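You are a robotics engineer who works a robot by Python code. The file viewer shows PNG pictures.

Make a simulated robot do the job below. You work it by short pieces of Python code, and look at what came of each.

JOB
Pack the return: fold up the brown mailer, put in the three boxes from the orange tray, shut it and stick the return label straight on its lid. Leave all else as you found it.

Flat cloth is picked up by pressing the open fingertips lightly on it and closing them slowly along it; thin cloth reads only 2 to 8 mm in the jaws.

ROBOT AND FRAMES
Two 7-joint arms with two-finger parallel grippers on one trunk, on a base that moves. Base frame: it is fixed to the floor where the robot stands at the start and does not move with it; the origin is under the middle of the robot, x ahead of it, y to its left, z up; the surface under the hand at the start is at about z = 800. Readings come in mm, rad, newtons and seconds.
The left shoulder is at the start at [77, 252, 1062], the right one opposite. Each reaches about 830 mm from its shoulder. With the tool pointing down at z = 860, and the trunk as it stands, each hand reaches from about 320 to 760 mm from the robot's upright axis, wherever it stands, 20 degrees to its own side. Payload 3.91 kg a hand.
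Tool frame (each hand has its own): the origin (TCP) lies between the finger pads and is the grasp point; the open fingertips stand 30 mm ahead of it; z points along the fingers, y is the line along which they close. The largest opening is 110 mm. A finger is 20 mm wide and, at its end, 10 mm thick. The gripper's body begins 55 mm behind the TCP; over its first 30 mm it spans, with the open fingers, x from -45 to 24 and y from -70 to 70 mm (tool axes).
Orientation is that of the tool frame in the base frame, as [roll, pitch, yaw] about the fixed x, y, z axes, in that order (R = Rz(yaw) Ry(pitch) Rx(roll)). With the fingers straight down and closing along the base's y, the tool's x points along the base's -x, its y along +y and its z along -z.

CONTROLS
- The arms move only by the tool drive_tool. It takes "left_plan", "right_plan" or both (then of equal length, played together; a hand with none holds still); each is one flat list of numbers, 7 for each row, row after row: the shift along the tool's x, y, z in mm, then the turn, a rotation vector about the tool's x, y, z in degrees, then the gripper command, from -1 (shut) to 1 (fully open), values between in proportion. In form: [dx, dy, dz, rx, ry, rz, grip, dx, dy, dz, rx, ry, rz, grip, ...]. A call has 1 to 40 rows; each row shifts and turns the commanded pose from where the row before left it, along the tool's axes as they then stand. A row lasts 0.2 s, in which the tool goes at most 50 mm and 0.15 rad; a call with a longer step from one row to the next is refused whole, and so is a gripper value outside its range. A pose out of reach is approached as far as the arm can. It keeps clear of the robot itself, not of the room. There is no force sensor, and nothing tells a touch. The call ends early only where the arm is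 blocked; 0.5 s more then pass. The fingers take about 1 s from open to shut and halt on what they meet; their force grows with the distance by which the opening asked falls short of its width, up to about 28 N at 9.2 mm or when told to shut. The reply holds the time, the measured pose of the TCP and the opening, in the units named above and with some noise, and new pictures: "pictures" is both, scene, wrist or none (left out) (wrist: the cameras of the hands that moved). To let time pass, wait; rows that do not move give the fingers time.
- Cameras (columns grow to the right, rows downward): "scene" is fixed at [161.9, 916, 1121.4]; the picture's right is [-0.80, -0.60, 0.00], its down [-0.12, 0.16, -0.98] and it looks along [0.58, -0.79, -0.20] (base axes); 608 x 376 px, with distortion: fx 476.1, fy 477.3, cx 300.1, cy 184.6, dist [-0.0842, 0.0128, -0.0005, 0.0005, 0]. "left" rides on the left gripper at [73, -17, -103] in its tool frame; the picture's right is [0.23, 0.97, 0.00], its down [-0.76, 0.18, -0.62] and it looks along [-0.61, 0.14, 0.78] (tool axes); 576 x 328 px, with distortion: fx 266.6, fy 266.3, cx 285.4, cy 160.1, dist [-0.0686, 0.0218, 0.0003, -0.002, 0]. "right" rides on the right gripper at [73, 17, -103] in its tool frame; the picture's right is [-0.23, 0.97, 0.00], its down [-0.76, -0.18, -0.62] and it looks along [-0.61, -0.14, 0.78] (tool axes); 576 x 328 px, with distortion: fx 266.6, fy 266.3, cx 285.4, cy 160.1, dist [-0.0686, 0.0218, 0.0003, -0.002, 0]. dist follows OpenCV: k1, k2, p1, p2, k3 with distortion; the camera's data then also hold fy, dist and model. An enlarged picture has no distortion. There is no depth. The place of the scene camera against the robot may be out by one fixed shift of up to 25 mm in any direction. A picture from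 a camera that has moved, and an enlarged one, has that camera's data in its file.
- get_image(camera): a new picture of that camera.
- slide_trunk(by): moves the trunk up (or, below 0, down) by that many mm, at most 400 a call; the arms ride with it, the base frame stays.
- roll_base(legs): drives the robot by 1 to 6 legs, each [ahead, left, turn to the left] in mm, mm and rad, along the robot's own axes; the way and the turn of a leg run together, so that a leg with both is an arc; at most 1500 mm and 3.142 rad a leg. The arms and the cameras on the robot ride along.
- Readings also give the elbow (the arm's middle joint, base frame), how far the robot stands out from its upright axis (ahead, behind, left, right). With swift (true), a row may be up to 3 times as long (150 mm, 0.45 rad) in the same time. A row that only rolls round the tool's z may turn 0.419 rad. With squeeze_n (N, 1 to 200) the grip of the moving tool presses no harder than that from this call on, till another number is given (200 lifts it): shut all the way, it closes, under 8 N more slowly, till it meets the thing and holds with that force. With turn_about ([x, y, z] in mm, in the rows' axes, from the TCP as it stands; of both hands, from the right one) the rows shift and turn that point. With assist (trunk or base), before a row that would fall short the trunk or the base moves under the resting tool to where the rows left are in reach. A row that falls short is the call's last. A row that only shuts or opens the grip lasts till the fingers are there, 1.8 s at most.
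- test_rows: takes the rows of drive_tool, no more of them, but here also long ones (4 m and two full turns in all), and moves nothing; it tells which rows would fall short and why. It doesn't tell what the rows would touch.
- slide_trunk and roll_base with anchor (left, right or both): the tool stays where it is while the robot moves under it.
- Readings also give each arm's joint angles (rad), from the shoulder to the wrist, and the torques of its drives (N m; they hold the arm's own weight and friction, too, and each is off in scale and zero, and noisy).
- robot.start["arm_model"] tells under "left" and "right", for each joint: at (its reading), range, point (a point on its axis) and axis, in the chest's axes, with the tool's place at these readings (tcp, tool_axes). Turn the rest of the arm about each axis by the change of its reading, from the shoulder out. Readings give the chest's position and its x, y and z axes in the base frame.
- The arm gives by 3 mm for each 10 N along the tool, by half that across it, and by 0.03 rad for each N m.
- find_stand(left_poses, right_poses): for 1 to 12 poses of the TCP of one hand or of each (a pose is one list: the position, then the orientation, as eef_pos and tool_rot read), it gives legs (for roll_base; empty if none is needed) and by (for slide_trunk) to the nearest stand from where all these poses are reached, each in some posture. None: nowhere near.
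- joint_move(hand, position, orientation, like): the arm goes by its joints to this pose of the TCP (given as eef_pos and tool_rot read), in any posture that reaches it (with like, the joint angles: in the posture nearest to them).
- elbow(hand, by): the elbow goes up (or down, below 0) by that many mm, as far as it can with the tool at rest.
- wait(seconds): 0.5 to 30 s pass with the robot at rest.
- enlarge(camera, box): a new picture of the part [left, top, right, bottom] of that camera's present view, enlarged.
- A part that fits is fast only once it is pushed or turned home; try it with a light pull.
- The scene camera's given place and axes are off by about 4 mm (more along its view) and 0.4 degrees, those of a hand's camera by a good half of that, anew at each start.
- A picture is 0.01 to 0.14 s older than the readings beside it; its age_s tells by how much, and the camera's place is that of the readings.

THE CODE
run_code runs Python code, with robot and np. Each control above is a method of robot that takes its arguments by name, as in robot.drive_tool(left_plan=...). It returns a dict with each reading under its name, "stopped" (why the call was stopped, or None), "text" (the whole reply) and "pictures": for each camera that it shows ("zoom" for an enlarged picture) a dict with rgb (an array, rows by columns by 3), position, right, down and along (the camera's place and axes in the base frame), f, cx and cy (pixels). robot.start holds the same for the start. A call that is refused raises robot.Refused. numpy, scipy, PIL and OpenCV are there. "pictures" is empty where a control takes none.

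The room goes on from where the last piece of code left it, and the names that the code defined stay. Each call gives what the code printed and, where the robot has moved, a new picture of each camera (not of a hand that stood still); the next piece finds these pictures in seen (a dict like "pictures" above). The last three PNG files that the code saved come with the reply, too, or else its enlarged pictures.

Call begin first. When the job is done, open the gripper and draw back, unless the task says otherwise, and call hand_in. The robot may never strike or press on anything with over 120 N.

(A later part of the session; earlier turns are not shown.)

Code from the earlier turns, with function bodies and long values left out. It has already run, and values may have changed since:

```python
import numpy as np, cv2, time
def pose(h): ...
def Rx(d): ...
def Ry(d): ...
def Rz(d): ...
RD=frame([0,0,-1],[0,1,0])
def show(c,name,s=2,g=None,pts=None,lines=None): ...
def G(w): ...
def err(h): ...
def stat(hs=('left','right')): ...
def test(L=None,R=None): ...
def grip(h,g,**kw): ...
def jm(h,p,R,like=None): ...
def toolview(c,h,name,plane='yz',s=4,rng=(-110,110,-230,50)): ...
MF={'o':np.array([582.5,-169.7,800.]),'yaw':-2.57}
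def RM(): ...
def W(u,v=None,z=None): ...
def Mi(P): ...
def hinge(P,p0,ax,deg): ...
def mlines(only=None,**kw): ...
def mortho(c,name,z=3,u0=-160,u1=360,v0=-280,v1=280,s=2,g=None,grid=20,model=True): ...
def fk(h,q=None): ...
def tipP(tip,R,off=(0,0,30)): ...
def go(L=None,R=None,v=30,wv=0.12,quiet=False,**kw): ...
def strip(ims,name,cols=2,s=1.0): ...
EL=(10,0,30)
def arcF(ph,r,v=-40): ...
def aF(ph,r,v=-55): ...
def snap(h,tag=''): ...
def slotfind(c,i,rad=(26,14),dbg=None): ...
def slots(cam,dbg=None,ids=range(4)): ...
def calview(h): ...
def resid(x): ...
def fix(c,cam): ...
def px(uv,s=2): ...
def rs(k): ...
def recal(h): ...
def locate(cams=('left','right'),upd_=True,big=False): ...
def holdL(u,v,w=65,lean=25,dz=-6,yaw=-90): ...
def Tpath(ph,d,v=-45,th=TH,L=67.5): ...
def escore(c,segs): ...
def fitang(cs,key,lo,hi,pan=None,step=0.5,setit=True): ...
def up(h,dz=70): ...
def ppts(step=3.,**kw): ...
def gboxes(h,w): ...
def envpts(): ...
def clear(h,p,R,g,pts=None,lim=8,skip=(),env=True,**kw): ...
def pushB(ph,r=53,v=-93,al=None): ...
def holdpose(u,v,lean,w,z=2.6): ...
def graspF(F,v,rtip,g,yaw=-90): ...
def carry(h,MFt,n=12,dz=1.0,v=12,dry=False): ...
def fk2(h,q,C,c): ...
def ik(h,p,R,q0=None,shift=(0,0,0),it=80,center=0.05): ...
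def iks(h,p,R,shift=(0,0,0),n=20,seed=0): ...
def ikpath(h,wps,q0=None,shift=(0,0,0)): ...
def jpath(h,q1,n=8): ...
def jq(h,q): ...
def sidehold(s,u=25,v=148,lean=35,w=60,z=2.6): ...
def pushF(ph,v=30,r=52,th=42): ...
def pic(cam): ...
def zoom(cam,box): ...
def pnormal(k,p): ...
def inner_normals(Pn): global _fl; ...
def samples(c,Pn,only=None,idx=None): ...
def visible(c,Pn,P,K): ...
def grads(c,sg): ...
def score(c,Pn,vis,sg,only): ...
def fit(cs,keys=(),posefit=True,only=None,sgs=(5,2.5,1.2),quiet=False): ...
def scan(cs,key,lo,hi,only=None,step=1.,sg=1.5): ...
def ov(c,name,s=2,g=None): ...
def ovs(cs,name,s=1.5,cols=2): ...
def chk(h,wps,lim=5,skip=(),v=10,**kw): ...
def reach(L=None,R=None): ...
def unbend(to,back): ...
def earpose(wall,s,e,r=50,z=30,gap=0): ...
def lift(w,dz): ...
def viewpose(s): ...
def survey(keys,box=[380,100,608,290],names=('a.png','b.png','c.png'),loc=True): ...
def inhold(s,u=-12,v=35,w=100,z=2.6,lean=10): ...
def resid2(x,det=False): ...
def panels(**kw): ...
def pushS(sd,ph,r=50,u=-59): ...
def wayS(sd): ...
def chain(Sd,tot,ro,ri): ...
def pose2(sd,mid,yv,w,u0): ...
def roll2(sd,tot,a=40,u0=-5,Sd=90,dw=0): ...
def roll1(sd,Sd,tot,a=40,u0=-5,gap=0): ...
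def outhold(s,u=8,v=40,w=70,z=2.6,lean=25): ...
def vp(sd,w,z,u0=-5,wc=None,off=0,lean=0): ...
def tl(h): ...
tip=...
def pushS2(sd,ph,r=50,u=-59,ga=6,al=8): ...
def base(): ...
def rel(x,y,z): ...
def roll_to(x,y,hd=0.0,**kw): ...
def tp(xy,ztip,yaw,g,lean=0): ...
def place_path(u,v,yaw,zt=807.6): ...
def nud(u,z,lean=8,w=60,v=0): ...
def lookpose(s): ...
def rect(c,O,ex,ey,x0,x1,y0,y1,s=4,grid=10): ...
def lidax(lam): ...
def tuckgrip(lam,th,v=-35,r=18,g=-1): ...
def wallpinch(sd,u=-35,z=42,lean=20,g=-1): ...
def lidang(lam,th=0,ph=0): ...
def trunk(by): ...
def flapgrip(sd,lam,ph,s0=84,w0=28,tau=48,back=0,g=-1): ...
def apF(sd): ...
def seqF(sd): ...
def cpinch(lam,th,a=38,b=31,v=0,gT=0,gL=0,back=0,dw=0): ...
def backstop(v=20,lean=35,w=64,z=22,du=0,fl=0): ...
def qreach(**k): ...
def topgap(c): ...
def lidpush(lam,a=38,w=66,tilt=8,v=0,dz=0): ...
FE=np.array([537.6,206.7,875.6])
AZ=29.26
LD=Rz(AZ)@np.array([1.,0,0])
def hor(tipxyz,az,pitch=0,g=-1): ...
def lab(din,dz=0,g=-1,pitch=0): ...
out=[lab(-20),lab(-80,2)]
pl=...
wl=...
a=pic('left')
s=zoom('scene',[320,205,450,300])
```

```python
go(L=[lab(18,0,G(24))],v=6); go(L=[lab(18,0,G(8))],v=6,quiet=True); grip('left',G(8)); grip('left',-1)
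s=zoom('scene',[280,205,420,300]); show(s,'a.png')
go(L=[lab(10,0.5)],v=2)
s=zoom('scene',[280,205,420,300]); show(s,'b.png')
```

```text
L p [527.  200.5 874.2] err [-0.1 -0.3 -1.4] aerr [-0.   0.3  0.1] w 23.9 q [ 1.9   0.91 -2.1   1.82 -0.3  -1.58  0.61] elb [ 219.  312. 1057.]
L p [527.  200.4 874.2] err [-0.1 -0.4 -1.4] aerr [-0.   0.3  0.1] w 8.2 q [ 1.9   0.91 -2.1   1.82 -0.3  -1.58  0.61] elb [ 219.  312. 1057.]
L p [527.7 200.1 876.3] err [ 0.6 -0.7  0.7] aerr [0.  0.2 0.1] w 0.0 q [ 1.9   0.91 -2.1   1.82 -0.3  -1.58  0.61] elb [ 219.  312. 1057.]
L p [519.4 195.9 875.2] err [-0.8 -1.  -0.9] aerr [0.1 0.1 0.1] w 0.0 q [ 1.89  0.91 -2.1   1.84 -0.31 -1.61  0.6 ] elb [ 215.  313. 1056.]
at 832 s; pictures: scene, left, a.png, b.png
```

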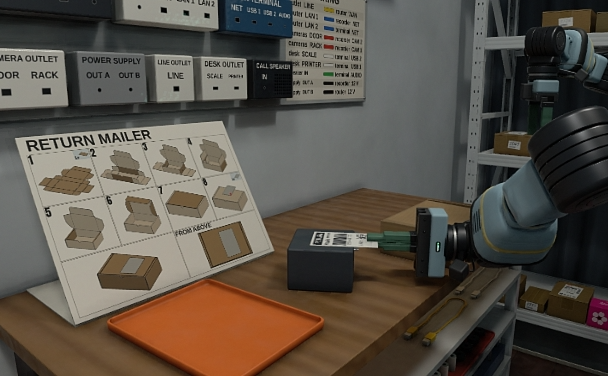

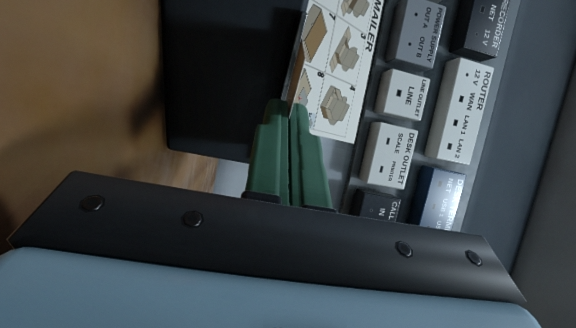

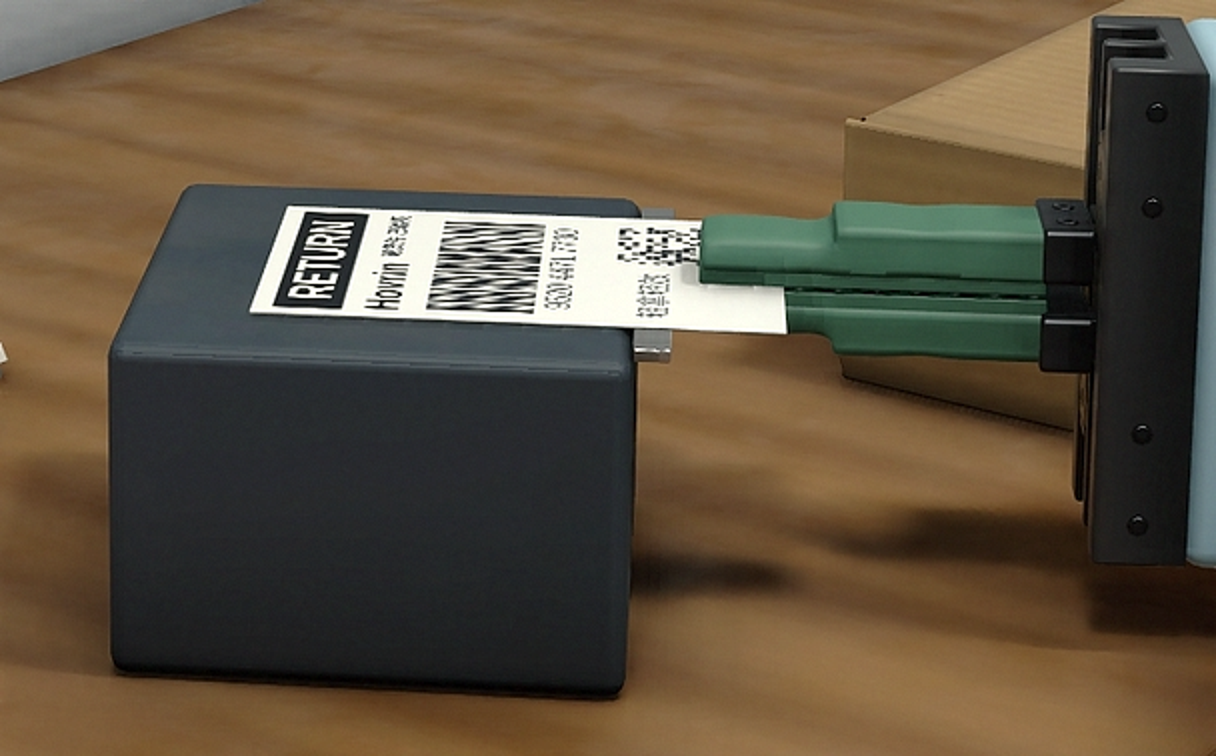

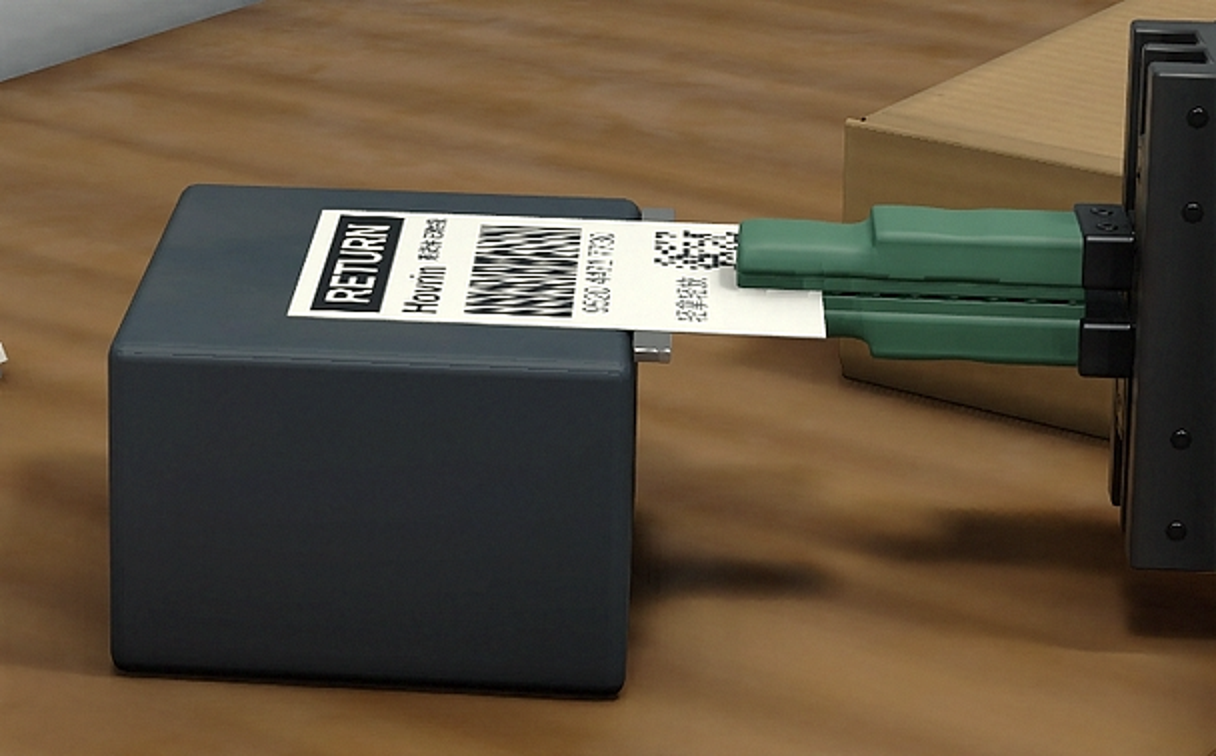

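```python
go(L=[lab(-20,4)],v=4)
s=zoom('scene',[300,205,440,300]); show(s,'a.png')
wp=[lab(-55,12),lab(-60,45)]
if reach(L=wp): go(L=wp,v=6)
s=zoom('scene',[320,185,460,280]); show(s,'b.png'); a=pic('left'); show(a,'c.png')
```

```text
L p [493.2 180.4 879.9] err [-0.8 -1.9  0.3] aerr [0.  0.2 0.1] w 0.0 q [ 1.9   0.92 -2.12  1.95 -0.32 -1.7   0.59] elb [ 215.  312. 1058.]
L p [458.5 162.2 919.2] err [-0.6 -0.5 -1.4] aerr [0.  0.2 0.1] w 0.0 q [ 1.9   0.98 -2.04  2.15 -0.33 -1.81  0.46] elb [ 202.  326. 1061.]
at 837 s; pictures: scene, left, a.png, b.png, c.png
```

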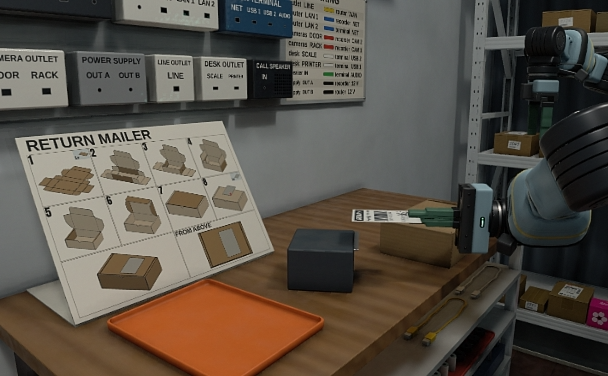

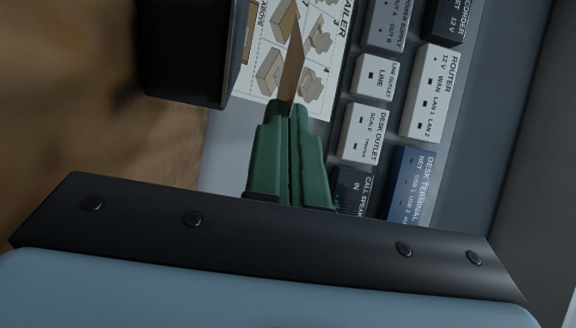

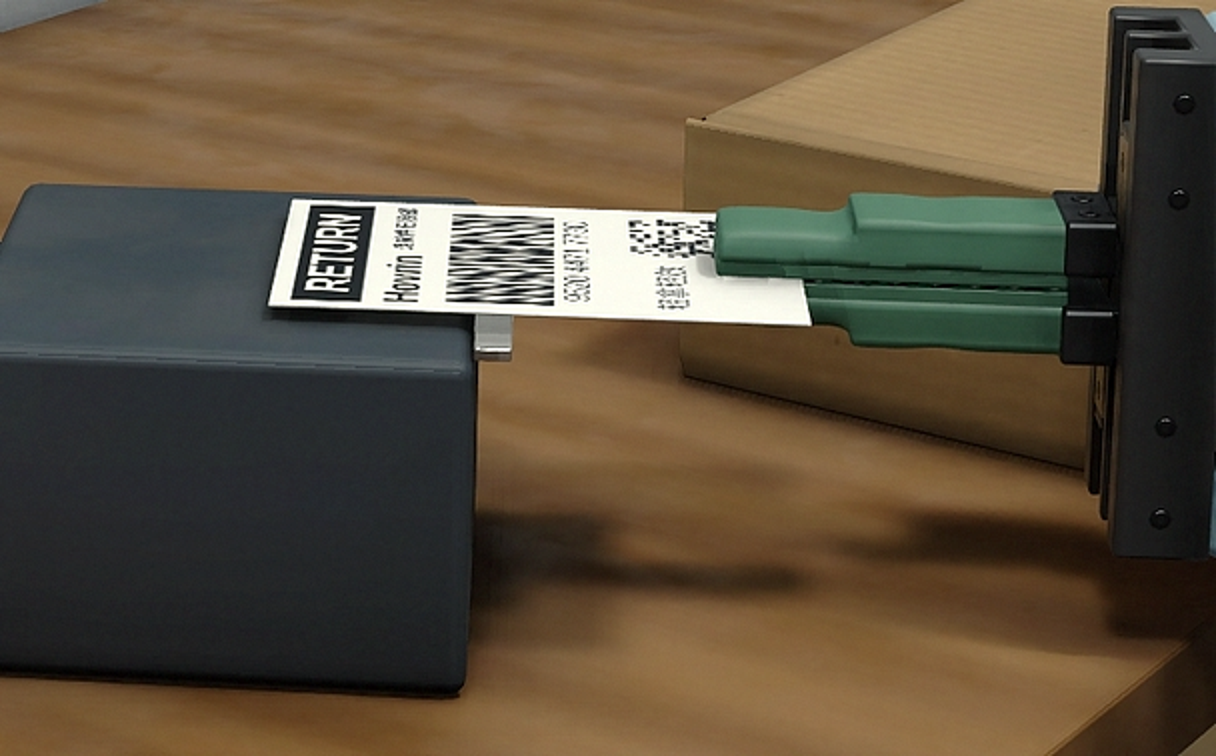

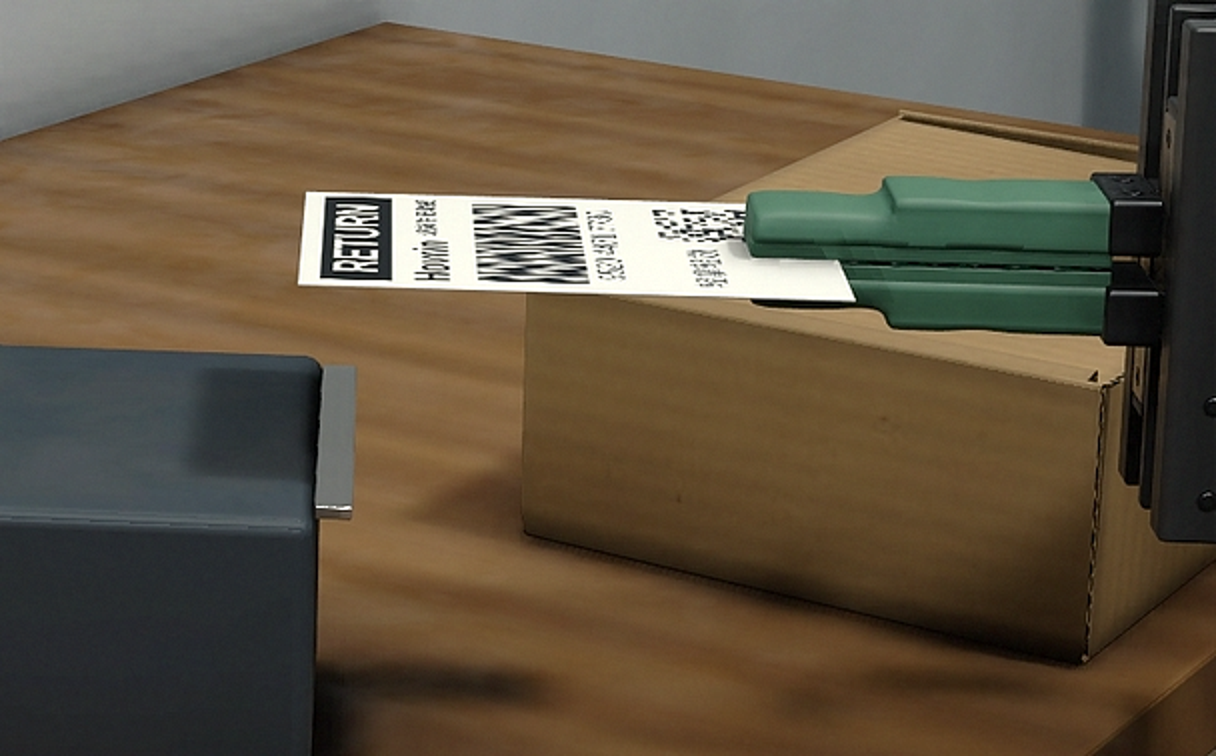

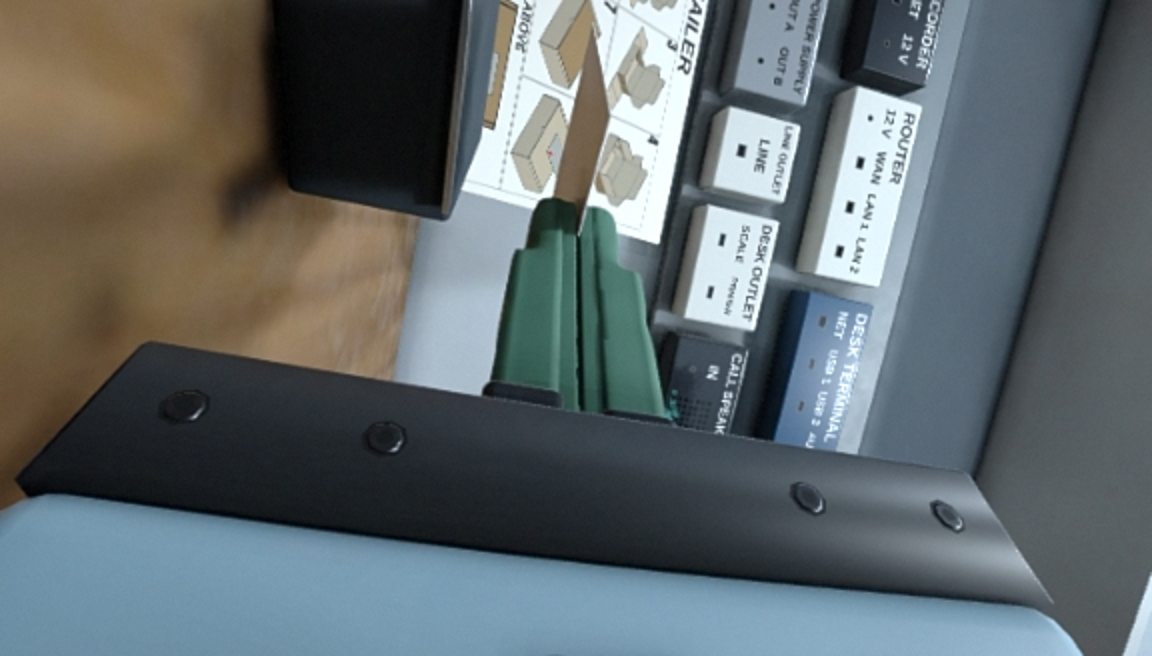

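```python
def labp(z,pitch,u=-36.5,v=-18,dyaw=0,g=-1): return hor(W(u,v,z),MF['yaw']+dyaw,pitch,g)
wp=[hor(W(-45,130,135),12,2),labp(120,4),labp(100,6)]
chk('left',wp,lim=10)
if reach(L=wp): go(L=wp,v=20,wv=0.1)
def press(u,v,z,w=40,lean=0,side=0,yaw=0):
    R=RM()@Rx(side)@Ry(-lean)@Rz(yaw)@RD; return tipP(W(u,v,z),R,EL if lean else (0,0,30)),R,G(w)
for ln in (0,15,30):
    print(ln,qreach(R=[press(20,-50,170,lean=ln),press(48,-18,110,lean=ln),press(48,-18,70,lean=ln)]))
s=zoom('scene',[360,170,520,280]); ov(s,'a.png')
```

```text
chk left {}
L p [447.3 -58.4 902.6] err [ 0.5  0.8 -0.5] aerr [-0.1 -0.1 -0. ] w 0.0 q [ 1.87  0.61 -2.02  2.17 -0.35 -1.65  0.37] elb [ 278.  230. 1044.]
0 (False, "right hand would fall short: row 1, 2, 3 (row 1: the arm would meet the robot's body; short by 40.0 mm and 0.07 rad; no clear posture reaches the last")
15 (False, "right hand would fall short: row 1, 2, 3 (row 1: the arm would meet the robot's body; short by 7.0 mm and 0.017 rad; no clear posture reaches the last")
30 (False, "right hand would fall short: row 3, 4 (row 3: the arm would meet the robot's body; short by 20.0 mm and 0.0 rad; no clear posture reaches the last pos")
at 840 s; pictures: scene, left, a.png
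```

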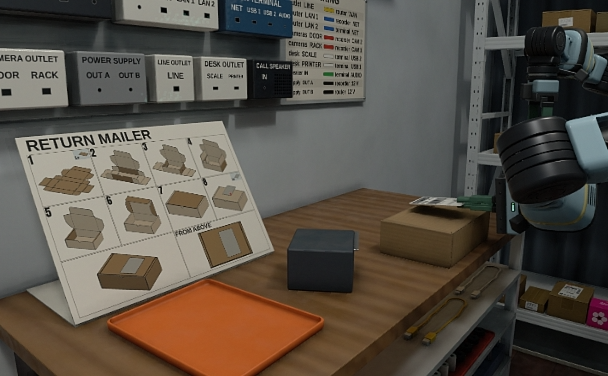

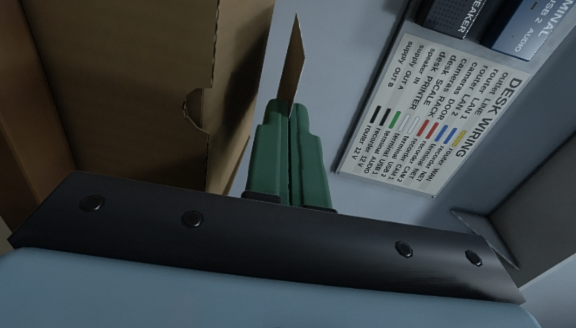

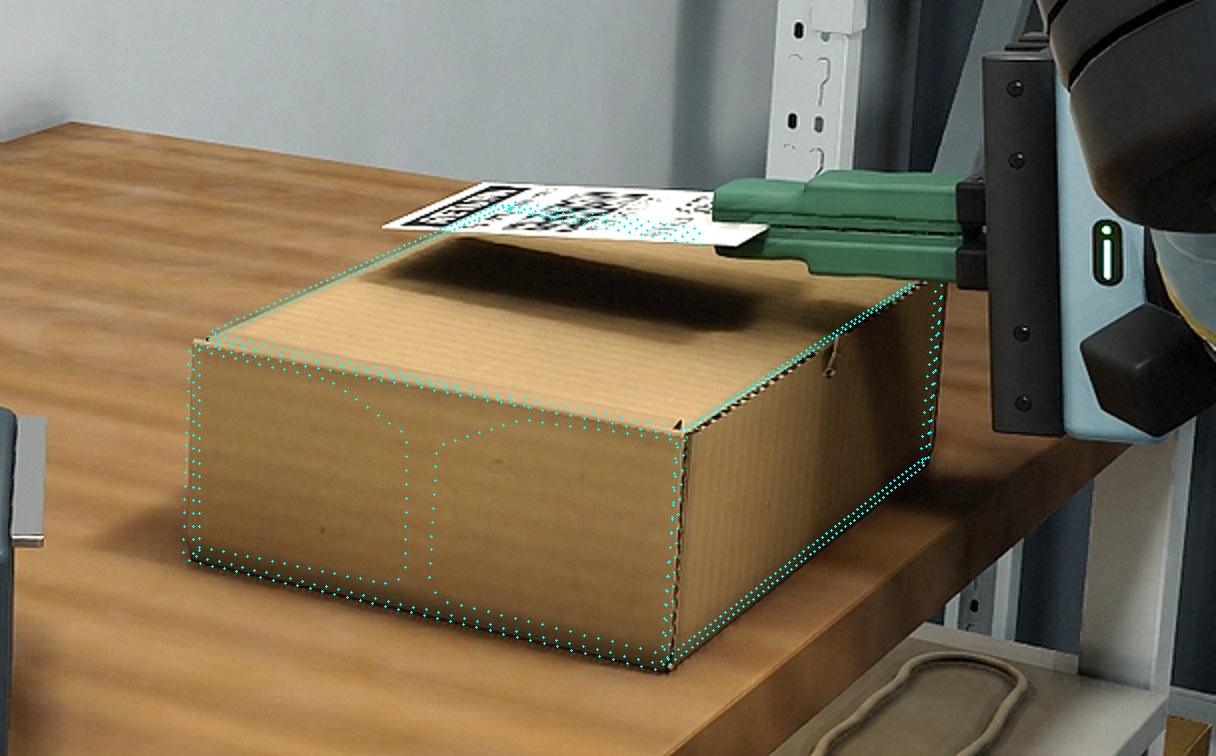

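```python
from scipy.spatial.transform import Rotation as Rot
def p6(w): return [float(x) for x in w[0]]+[float(x) for x in Rot.from_matrix(w[1]).as_euler('xyz')]
go(L=[labp(118,6)],v=10)
r=robot.find_stand(left_poses=[p6(labp(82,6.4)),p6(labp(88,6.4,u=-80))],right_poses=[p6(press(48,-18,70,lean=15)),p6(press(0,-50,200,lean=5))]); print(r['text'])
```

```text
L p [446.3 -59.2 919.5] err [-0.5  0.  -1.6] aerr [-0.1  0.1  0.1] w 0.0 q [ 1.91  0.62 -2.01  2.21 -0.31 -1.66  0.35] elb [ 276.  233. 1053.]
legs: [[150.0, 75.0, 0.0]]
by: 0.0
at 841 s; pictures: scene, left
```

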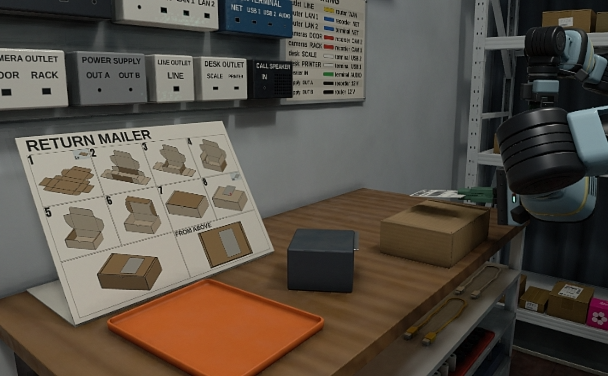

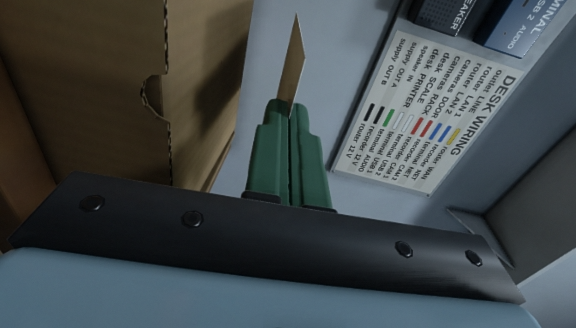

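```python
roll_to(-62,-85,base()[2],anchor='left')
print(np.round(Mi(tip('left')),1))
print('L',qreach(L=[labp(100,6.4),labp(82,6.4),labp(88,6.4,u=-70)]))
for ln,sd_ in ((0,0),(15,0),(15,12),(25,15)):
    print(ln,sd_,qreach(R=[press(10,-60,180,lean=ln,side=sd_),press(48,-18,110,lean=ln,side=sd_),press(48,-18,68,lean=ln,side=sd_)]))
```

```text
None [-56.3  -82.5   -0.04]
recal left [-0.9  0.1 -0.1] [-0.06 -0.13 -0.07]
recal right [-0.3 -0.5 -0.2] [-0.07 -0.02  0.06]
L p [447.5 -58.1 920.8] err [-0.4  0.2  1.1] aerr [-0.  -0.  -0.2] w 0.0 q [ 1.83  0.32 -1.94  2.12 -0.25 -1.86  0.29] elb [ 338.  231. 1026.]
R p [ 404.2 -217.7 1051.8] err [-1.2  0.7  0.5] aerr [-0.   0.1  0.1] w 109.5 q [ 2.24  0.54 -1.4   1.82  1.78 -1.79  0.87] elb [ 291. -493. 1169.]
[-35.8 -16.9 117.7]
L (True, '')
0 0 (True, '')
15 0 (True, '')
15 12 (True, '')
25 15 (True, '')
at 848 s; pictures: scene, right
```

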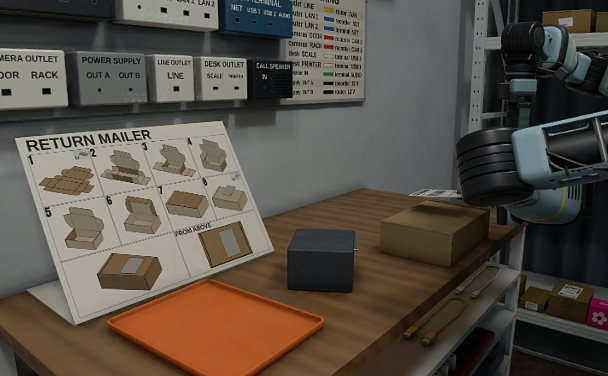

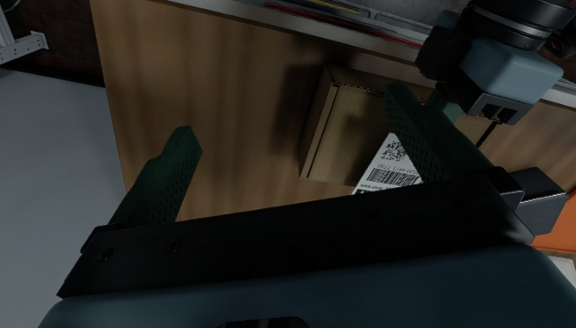

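```python
go(L=[labp(91,6.4)],v=8)
def topview(): return (W(-5,-22,235),RM()@Ry(12)@RD,1)
wr=[topview()]
if reach(R=wr): go(R=wr,v=25,wv=0.12)
b=zoom('right',[150,0,420,200]); show(b,'a.png')
mortho(b,'b.png',z=70,u0=-100,u1=100,v0=-135,v1=135,s=4,model=False)
# label plane
t_=tip('left'); Rl=pose('left')[1]
rect(b,t_,-Rl[:,0],Rl[:,2],-60,60,-30,110,s=6).save('c.png'); print(np.round(Mi(t_),1),np.round(RM().T@Rl,3))
```

```text
L p [446.9 -59.9 894.8] err [ 0.1 -0.7  0.5] aerr [0.1 0.  0.1] w 0.0 q [ 1.78  0.31 -1.96  2.07 -0.29 -1.84  0.31] elb [ 332.  230. 1011.]
R p [ 507.3  -63.2 1036.2] err [-0.6  1.8  1.2] aerr [-0.1 -0.  -0.3] w 109.5 q [ 2.23 -0.15 -1.48  0.72  1.79 -1.87  0.92] elb [ 326. -272. 1166.]
[-36.3 -18.1  91.6] [[-0.    0.11  0.99]
 [ 1.    0.    0.  ]
 [-0.    0.99 -0.11]]
at 851 s; pictures: scene, right, left, a.png, b.png, c.png
```

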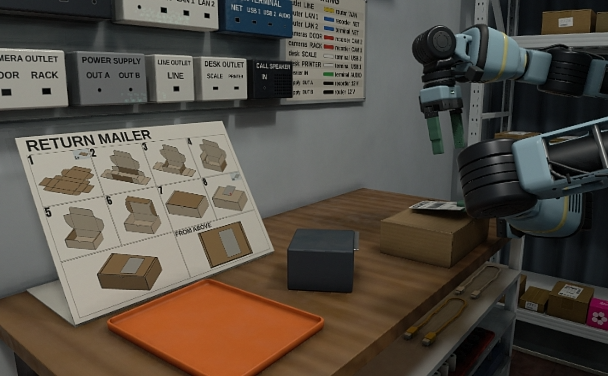

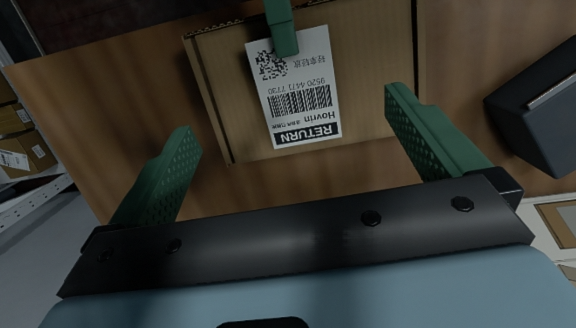

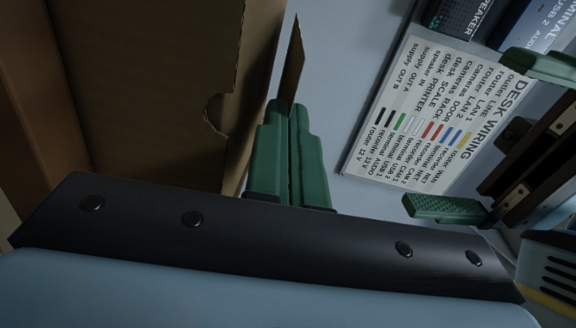

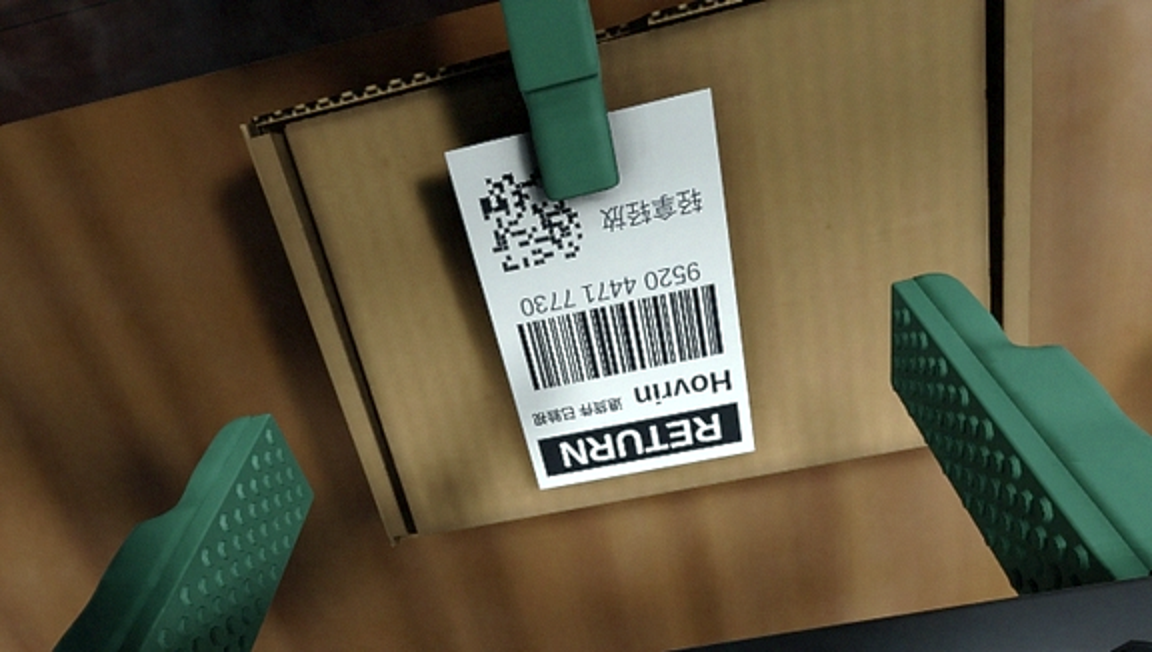

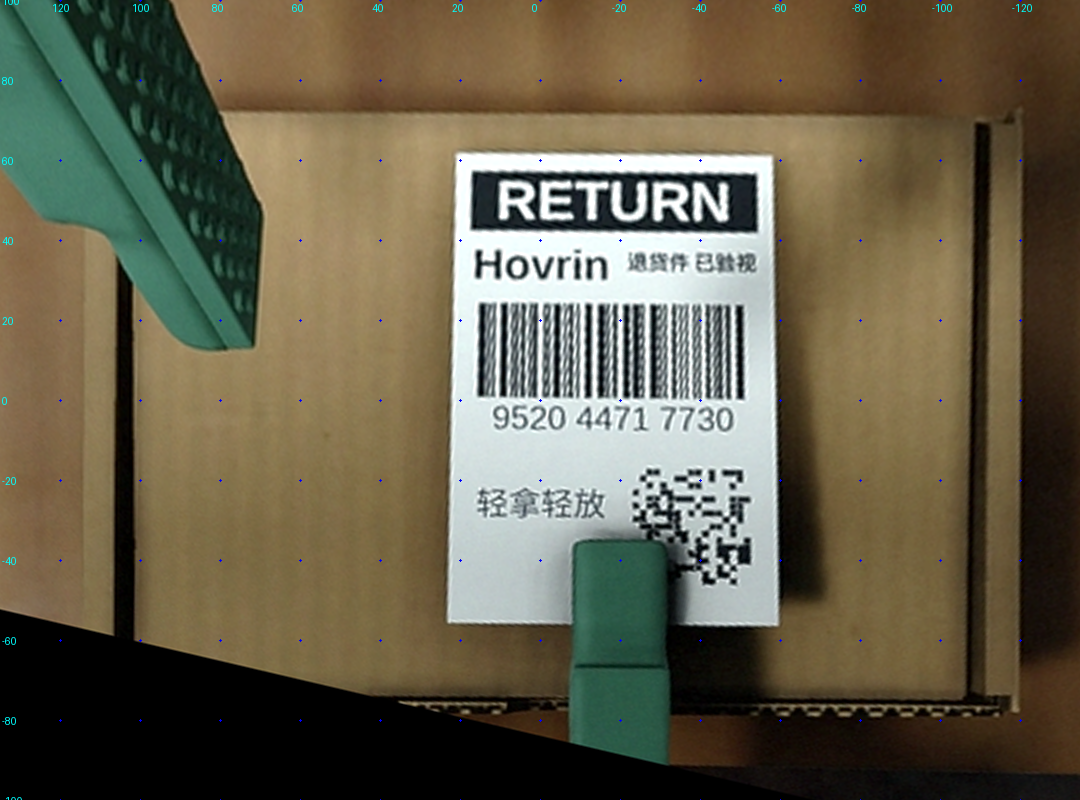

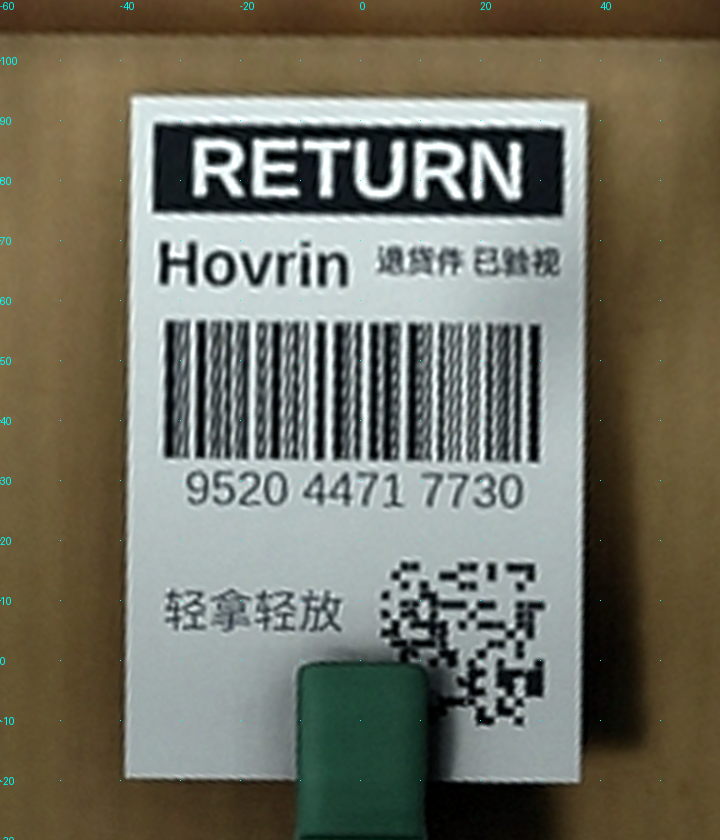

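```python
U0,V0=-38,-21.5
go(L=[labp(88,7.5,u=U0,v=V0)],v=4)
wr=[press(35,V0+1,140,lean=15),press(48,V0+1,90,lean=15)]
if reach(R=wr): go(R=wr,v=20,wv=0.12)
go(L=[labp(82.3,7.5,u=U0,v=V0)],v=2); print(np.round(Mi(tip('left')),1))
s=zoom('scene',[395,175,500,240]); show(s,'a.png'); a=zoom('left',[220,0,380,140]); show(a,'b.png'); b=pic('right'); show(b,'c.png')
```

```text
L p [445.5 -64.6 892.9] err [ 0.3 -1.9  1. ] aerr [ 0.1  0.  -0. ] w 0.0 q [ 1.78  0.3  -1.95  2.06 -0.27 -1.84  0.3 ] elb [ 332.  228. 1009.]
R p [563.3 -64.1 919.8] err [ 0.4  1.1 -1.8] aerr [-0.   0.3 -0.2] w 39.6 q [ 2.12 -0.02 -1.68  1.06  1.43 -1.38  1.11] elb [ 335. -314. 1120.]
L p [444.1 -63.  885.6] err [-1.1 -0.3 -0.6] aerr [ 0.1 -0.  -0. ] w 0.0 q [ 1.78  0.3  -1.97  2.06 -0.27 -1.84  0.32] elb [ 334.  228. 1008.]
[-39.1 -21.9  81.7]
at 854 s; pictures: scene, right, left, a.png, b.png, c.png
```

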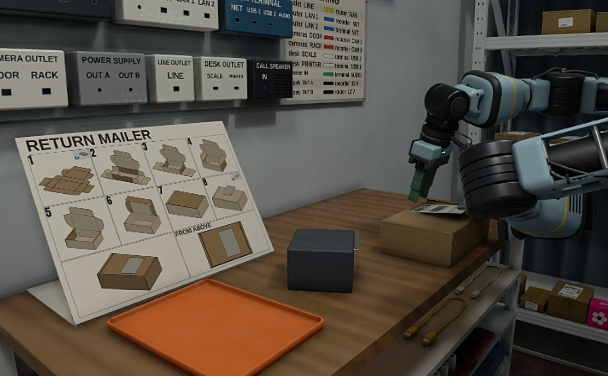

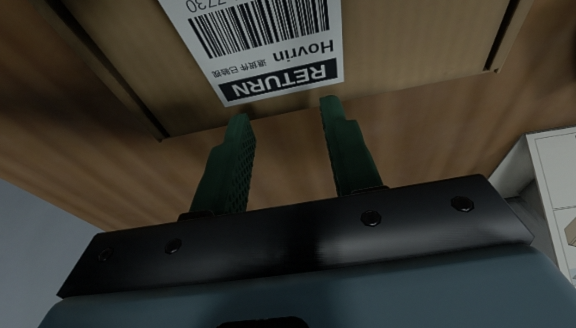

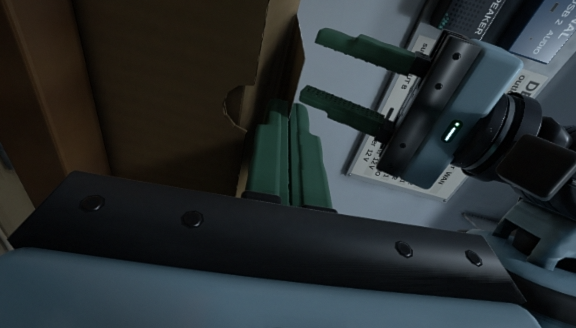

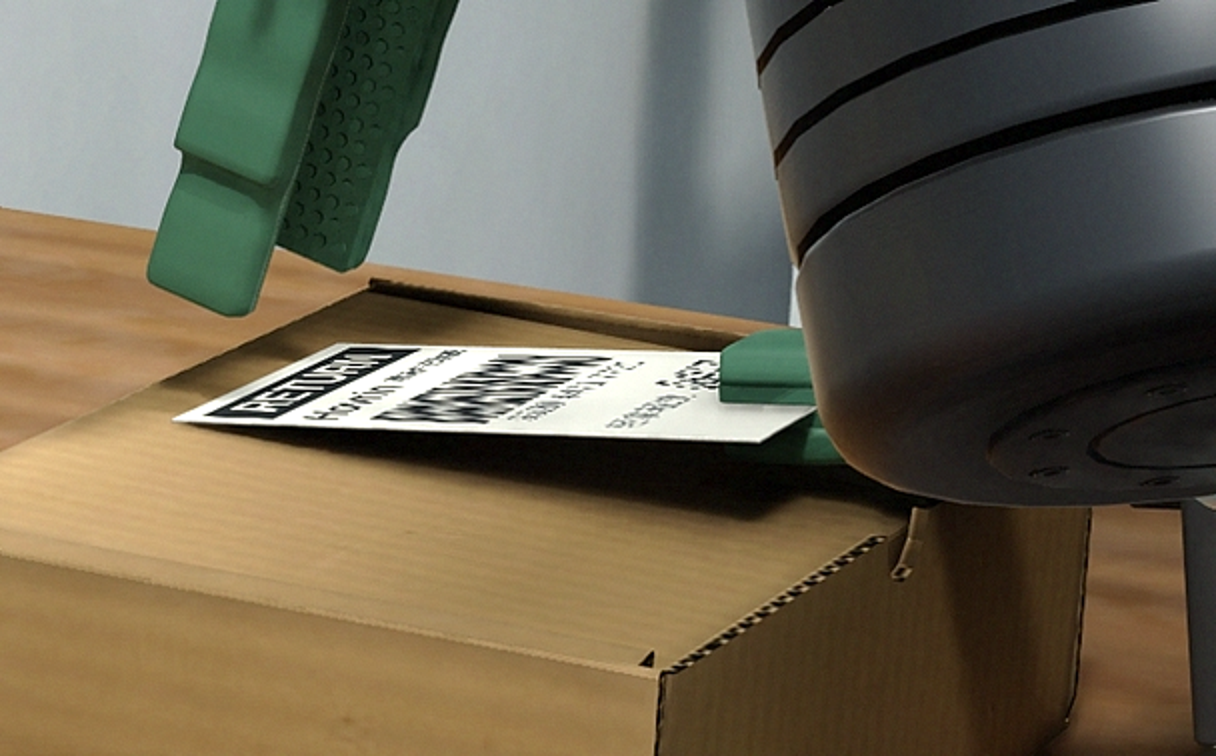

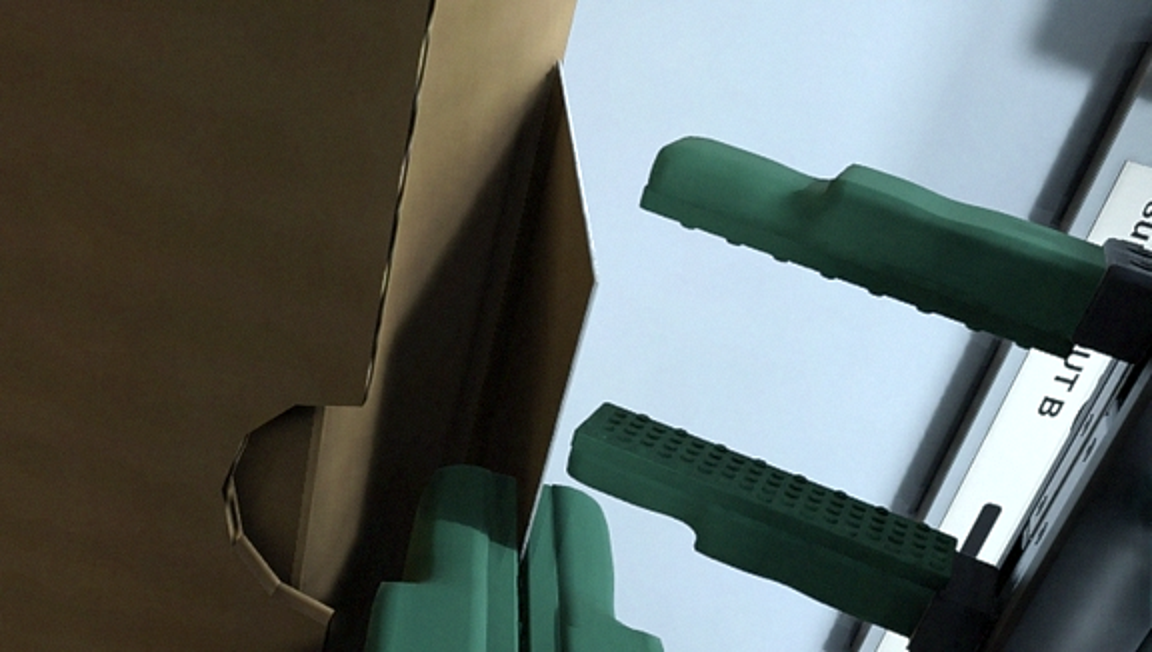

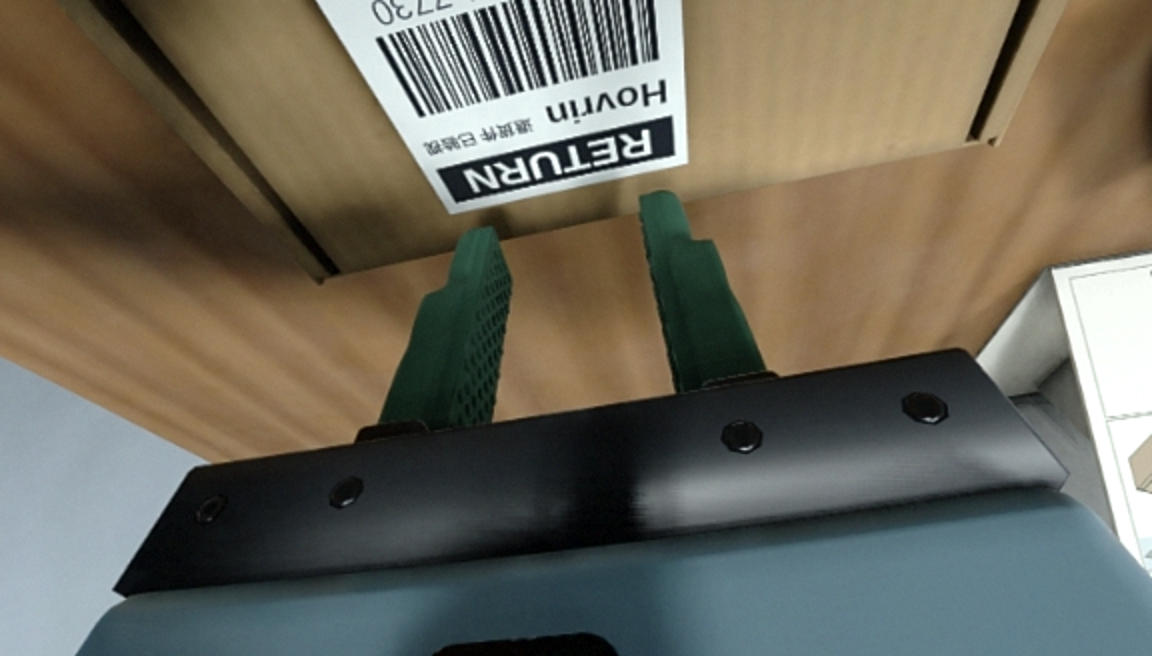

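```python
go(R=[press(43,V0+0.5,78,lean=15)],v=6)
for z in (72,69,66.5):
    go(R=[press(43,V0+0.5,z,lean=15)],v=2); print(np.round(Mi(tip('right',EL)),1))
stat(['left'])
s=zoom('scene',[395,175,500,240]); show(s,'a.png'); b=pic('right'); show(b,'c.png')
```

```text
R p [558.6 -66.  909.8] err [ 0.7 -0.5  0.2] aerr [-0.   0.3 -0.2] w 39.6 q [ 2.1  -0.01 -1.69  1.1   1.41 -1.37  1.13] elb [ 336. -320. 1116.]
R p [559.3 -65.2 904.3] err [1.4 0.3 0.7] aerr [-0.   0.3 -0.2] w 39.6 q [ 2.09 -0.01 -1.69  1.09  1.41 -1.36  1.13] elb [ 335. -317. 1117.]
[ 44.3 -20.6  72.7]
R p [559.2 -65.2 904.1] err [1.3 0.3 3.5] aerr [-0.   0.2 -0.2] w 39.6 q [ 2.09 -0.01 -1.69  1.1   1.4  -1.36  1.14] elb [ 335. -317. 1117.]
[ 44.2 -20.6  72.5]
R p [559.1 -65.2 904. ] err [1.2 0.3 5.9] aerr [ 0.1  0.  -0.3] w 39.6 q [ 2.09 -0.01 -1.69  1.1   1.4  -1.36  1.14] elb [ 335. -317. 1117.]
[ 44.2 -20.6  72.4]
L p [444.  -62.9 885.4] err [-1.2 -0.2 -0.8] aerr [ 0.1 -0.  -0. ] w 0.0 q [ 1.78  0.3  -1.97  2.06 -0.27 -1.84  0.33] elb [ 334.  228. 1008.]
at 857 s; pictures: scene, right, a.png, c.png
```

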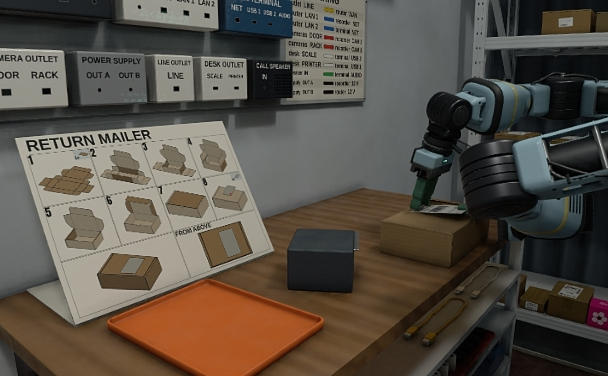

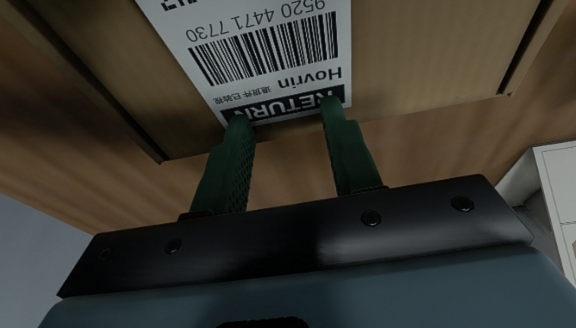

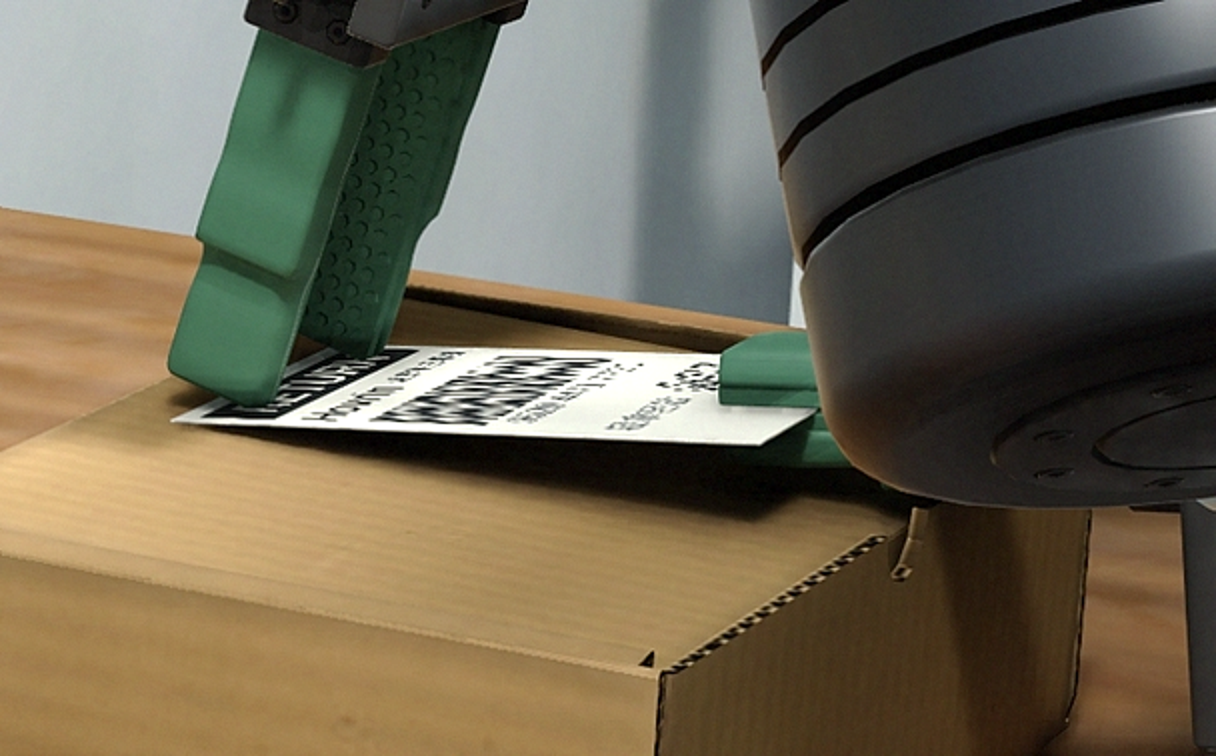

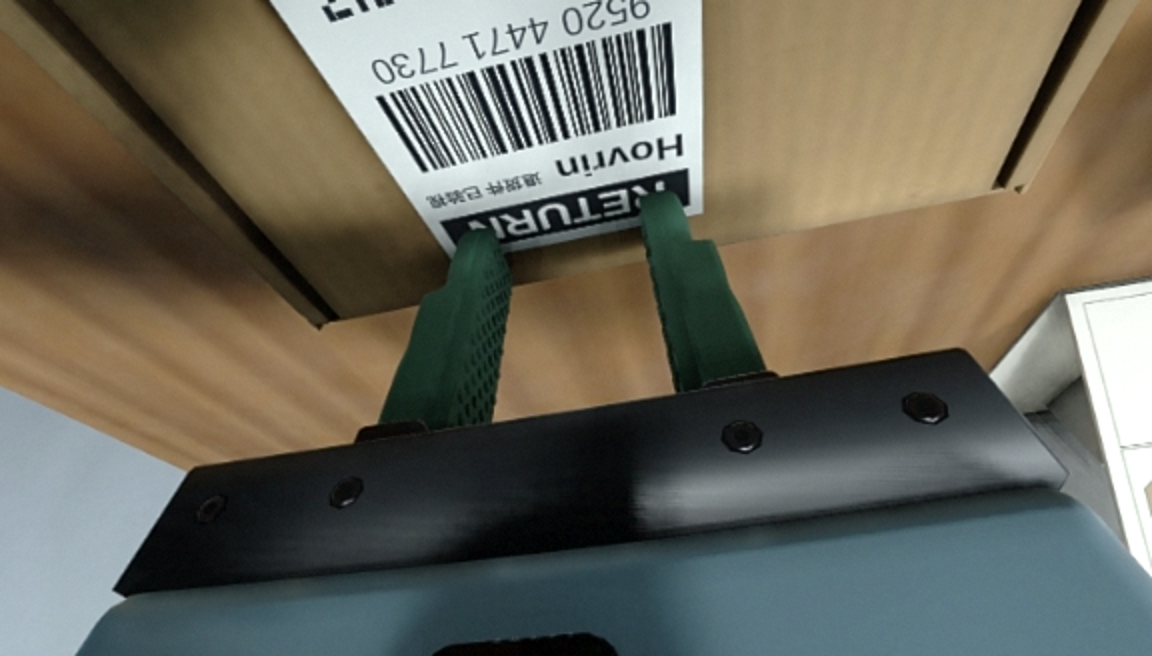

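```python
go(R=[press(43,V0+0.5,68.5,lean=15)],v=2)
go(L=[labp(84.5,7.5,u=U0,v=V0,g=G(7))],v=1); grip('left',G(7))
s=zoom('scene',[395,175,500,240]); show(s,'a.png')
go(L=[labp(86,7.5,u=U0-14,v=V0,g=G(7))],v=2.5)
s=zoom('scene',[395,175,500,240]); show(s,'b.png')
go(L=[labp(88,7.5,u=U0-32,v=V0,g=G(7))],v=2.5); stat(['right'])
s=zoom('scene',[395,175,500,240]); show(s,'c.png')
```

```text
R p [559.1 -65.2 904. ] err [1.2 0.3 3.9] aerr [ 0.1  0.2 -0.3] w 39.6 q [ 2.09 -0.01 -1.69  1.1   1.4  -1.36  1.14] elb [ 335. -317. 1117.]
L p [445.1 -62.5 888.6] err [-0.1  0.2  0.2] aerr [ 0.1 -0.  -0. ] w 6.5 q [ 1.78  0.3  -1.97  2.06 -0.27 -1.84  0.32] elb [ 334.  227. 1012.]
L p [445.1 -62.6 888.7] err [-0.1  0.1  0.3] aerr [ 0.1 -0.  -0. ] w 6.5 q [ 1.79  0.3  -1.97  2.06 -0.27 -1.84  0.32] elb [ 334.  227. 1012.]
L p [431.8 -63.  888.7] err [ 0.5 -0.7 -1.2] aerr [ 0.1 -0.  -0. ] w 6.5 q [ 1.78  0.29 -1.97  2.1  -0.28 -1.88  0.31] elb [ 331.  224. 1004.]
L p [413.3 -61.8 892. ] err [ 0.  -0.1  0.1] aerr [ 0.1 -0.  -0. ] w 6.2 q [ 1.76  0.28 -1.98  2.14 -0.3  -1.95  0.3 ] elb [334. 222. 999.]
R p [557.8 -65.6 901.8] err [-0.1 -0.1  1.7] aerr [-0.1  0.2 -0.2] w 39.6 q [ 2.09 -0.01 -1.69  1.1   1.4  -1.36  1.14] elb [ 336. -319. 1114.]
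at 862 s; pictures: scene, left, a.png, b.png, c.png
```

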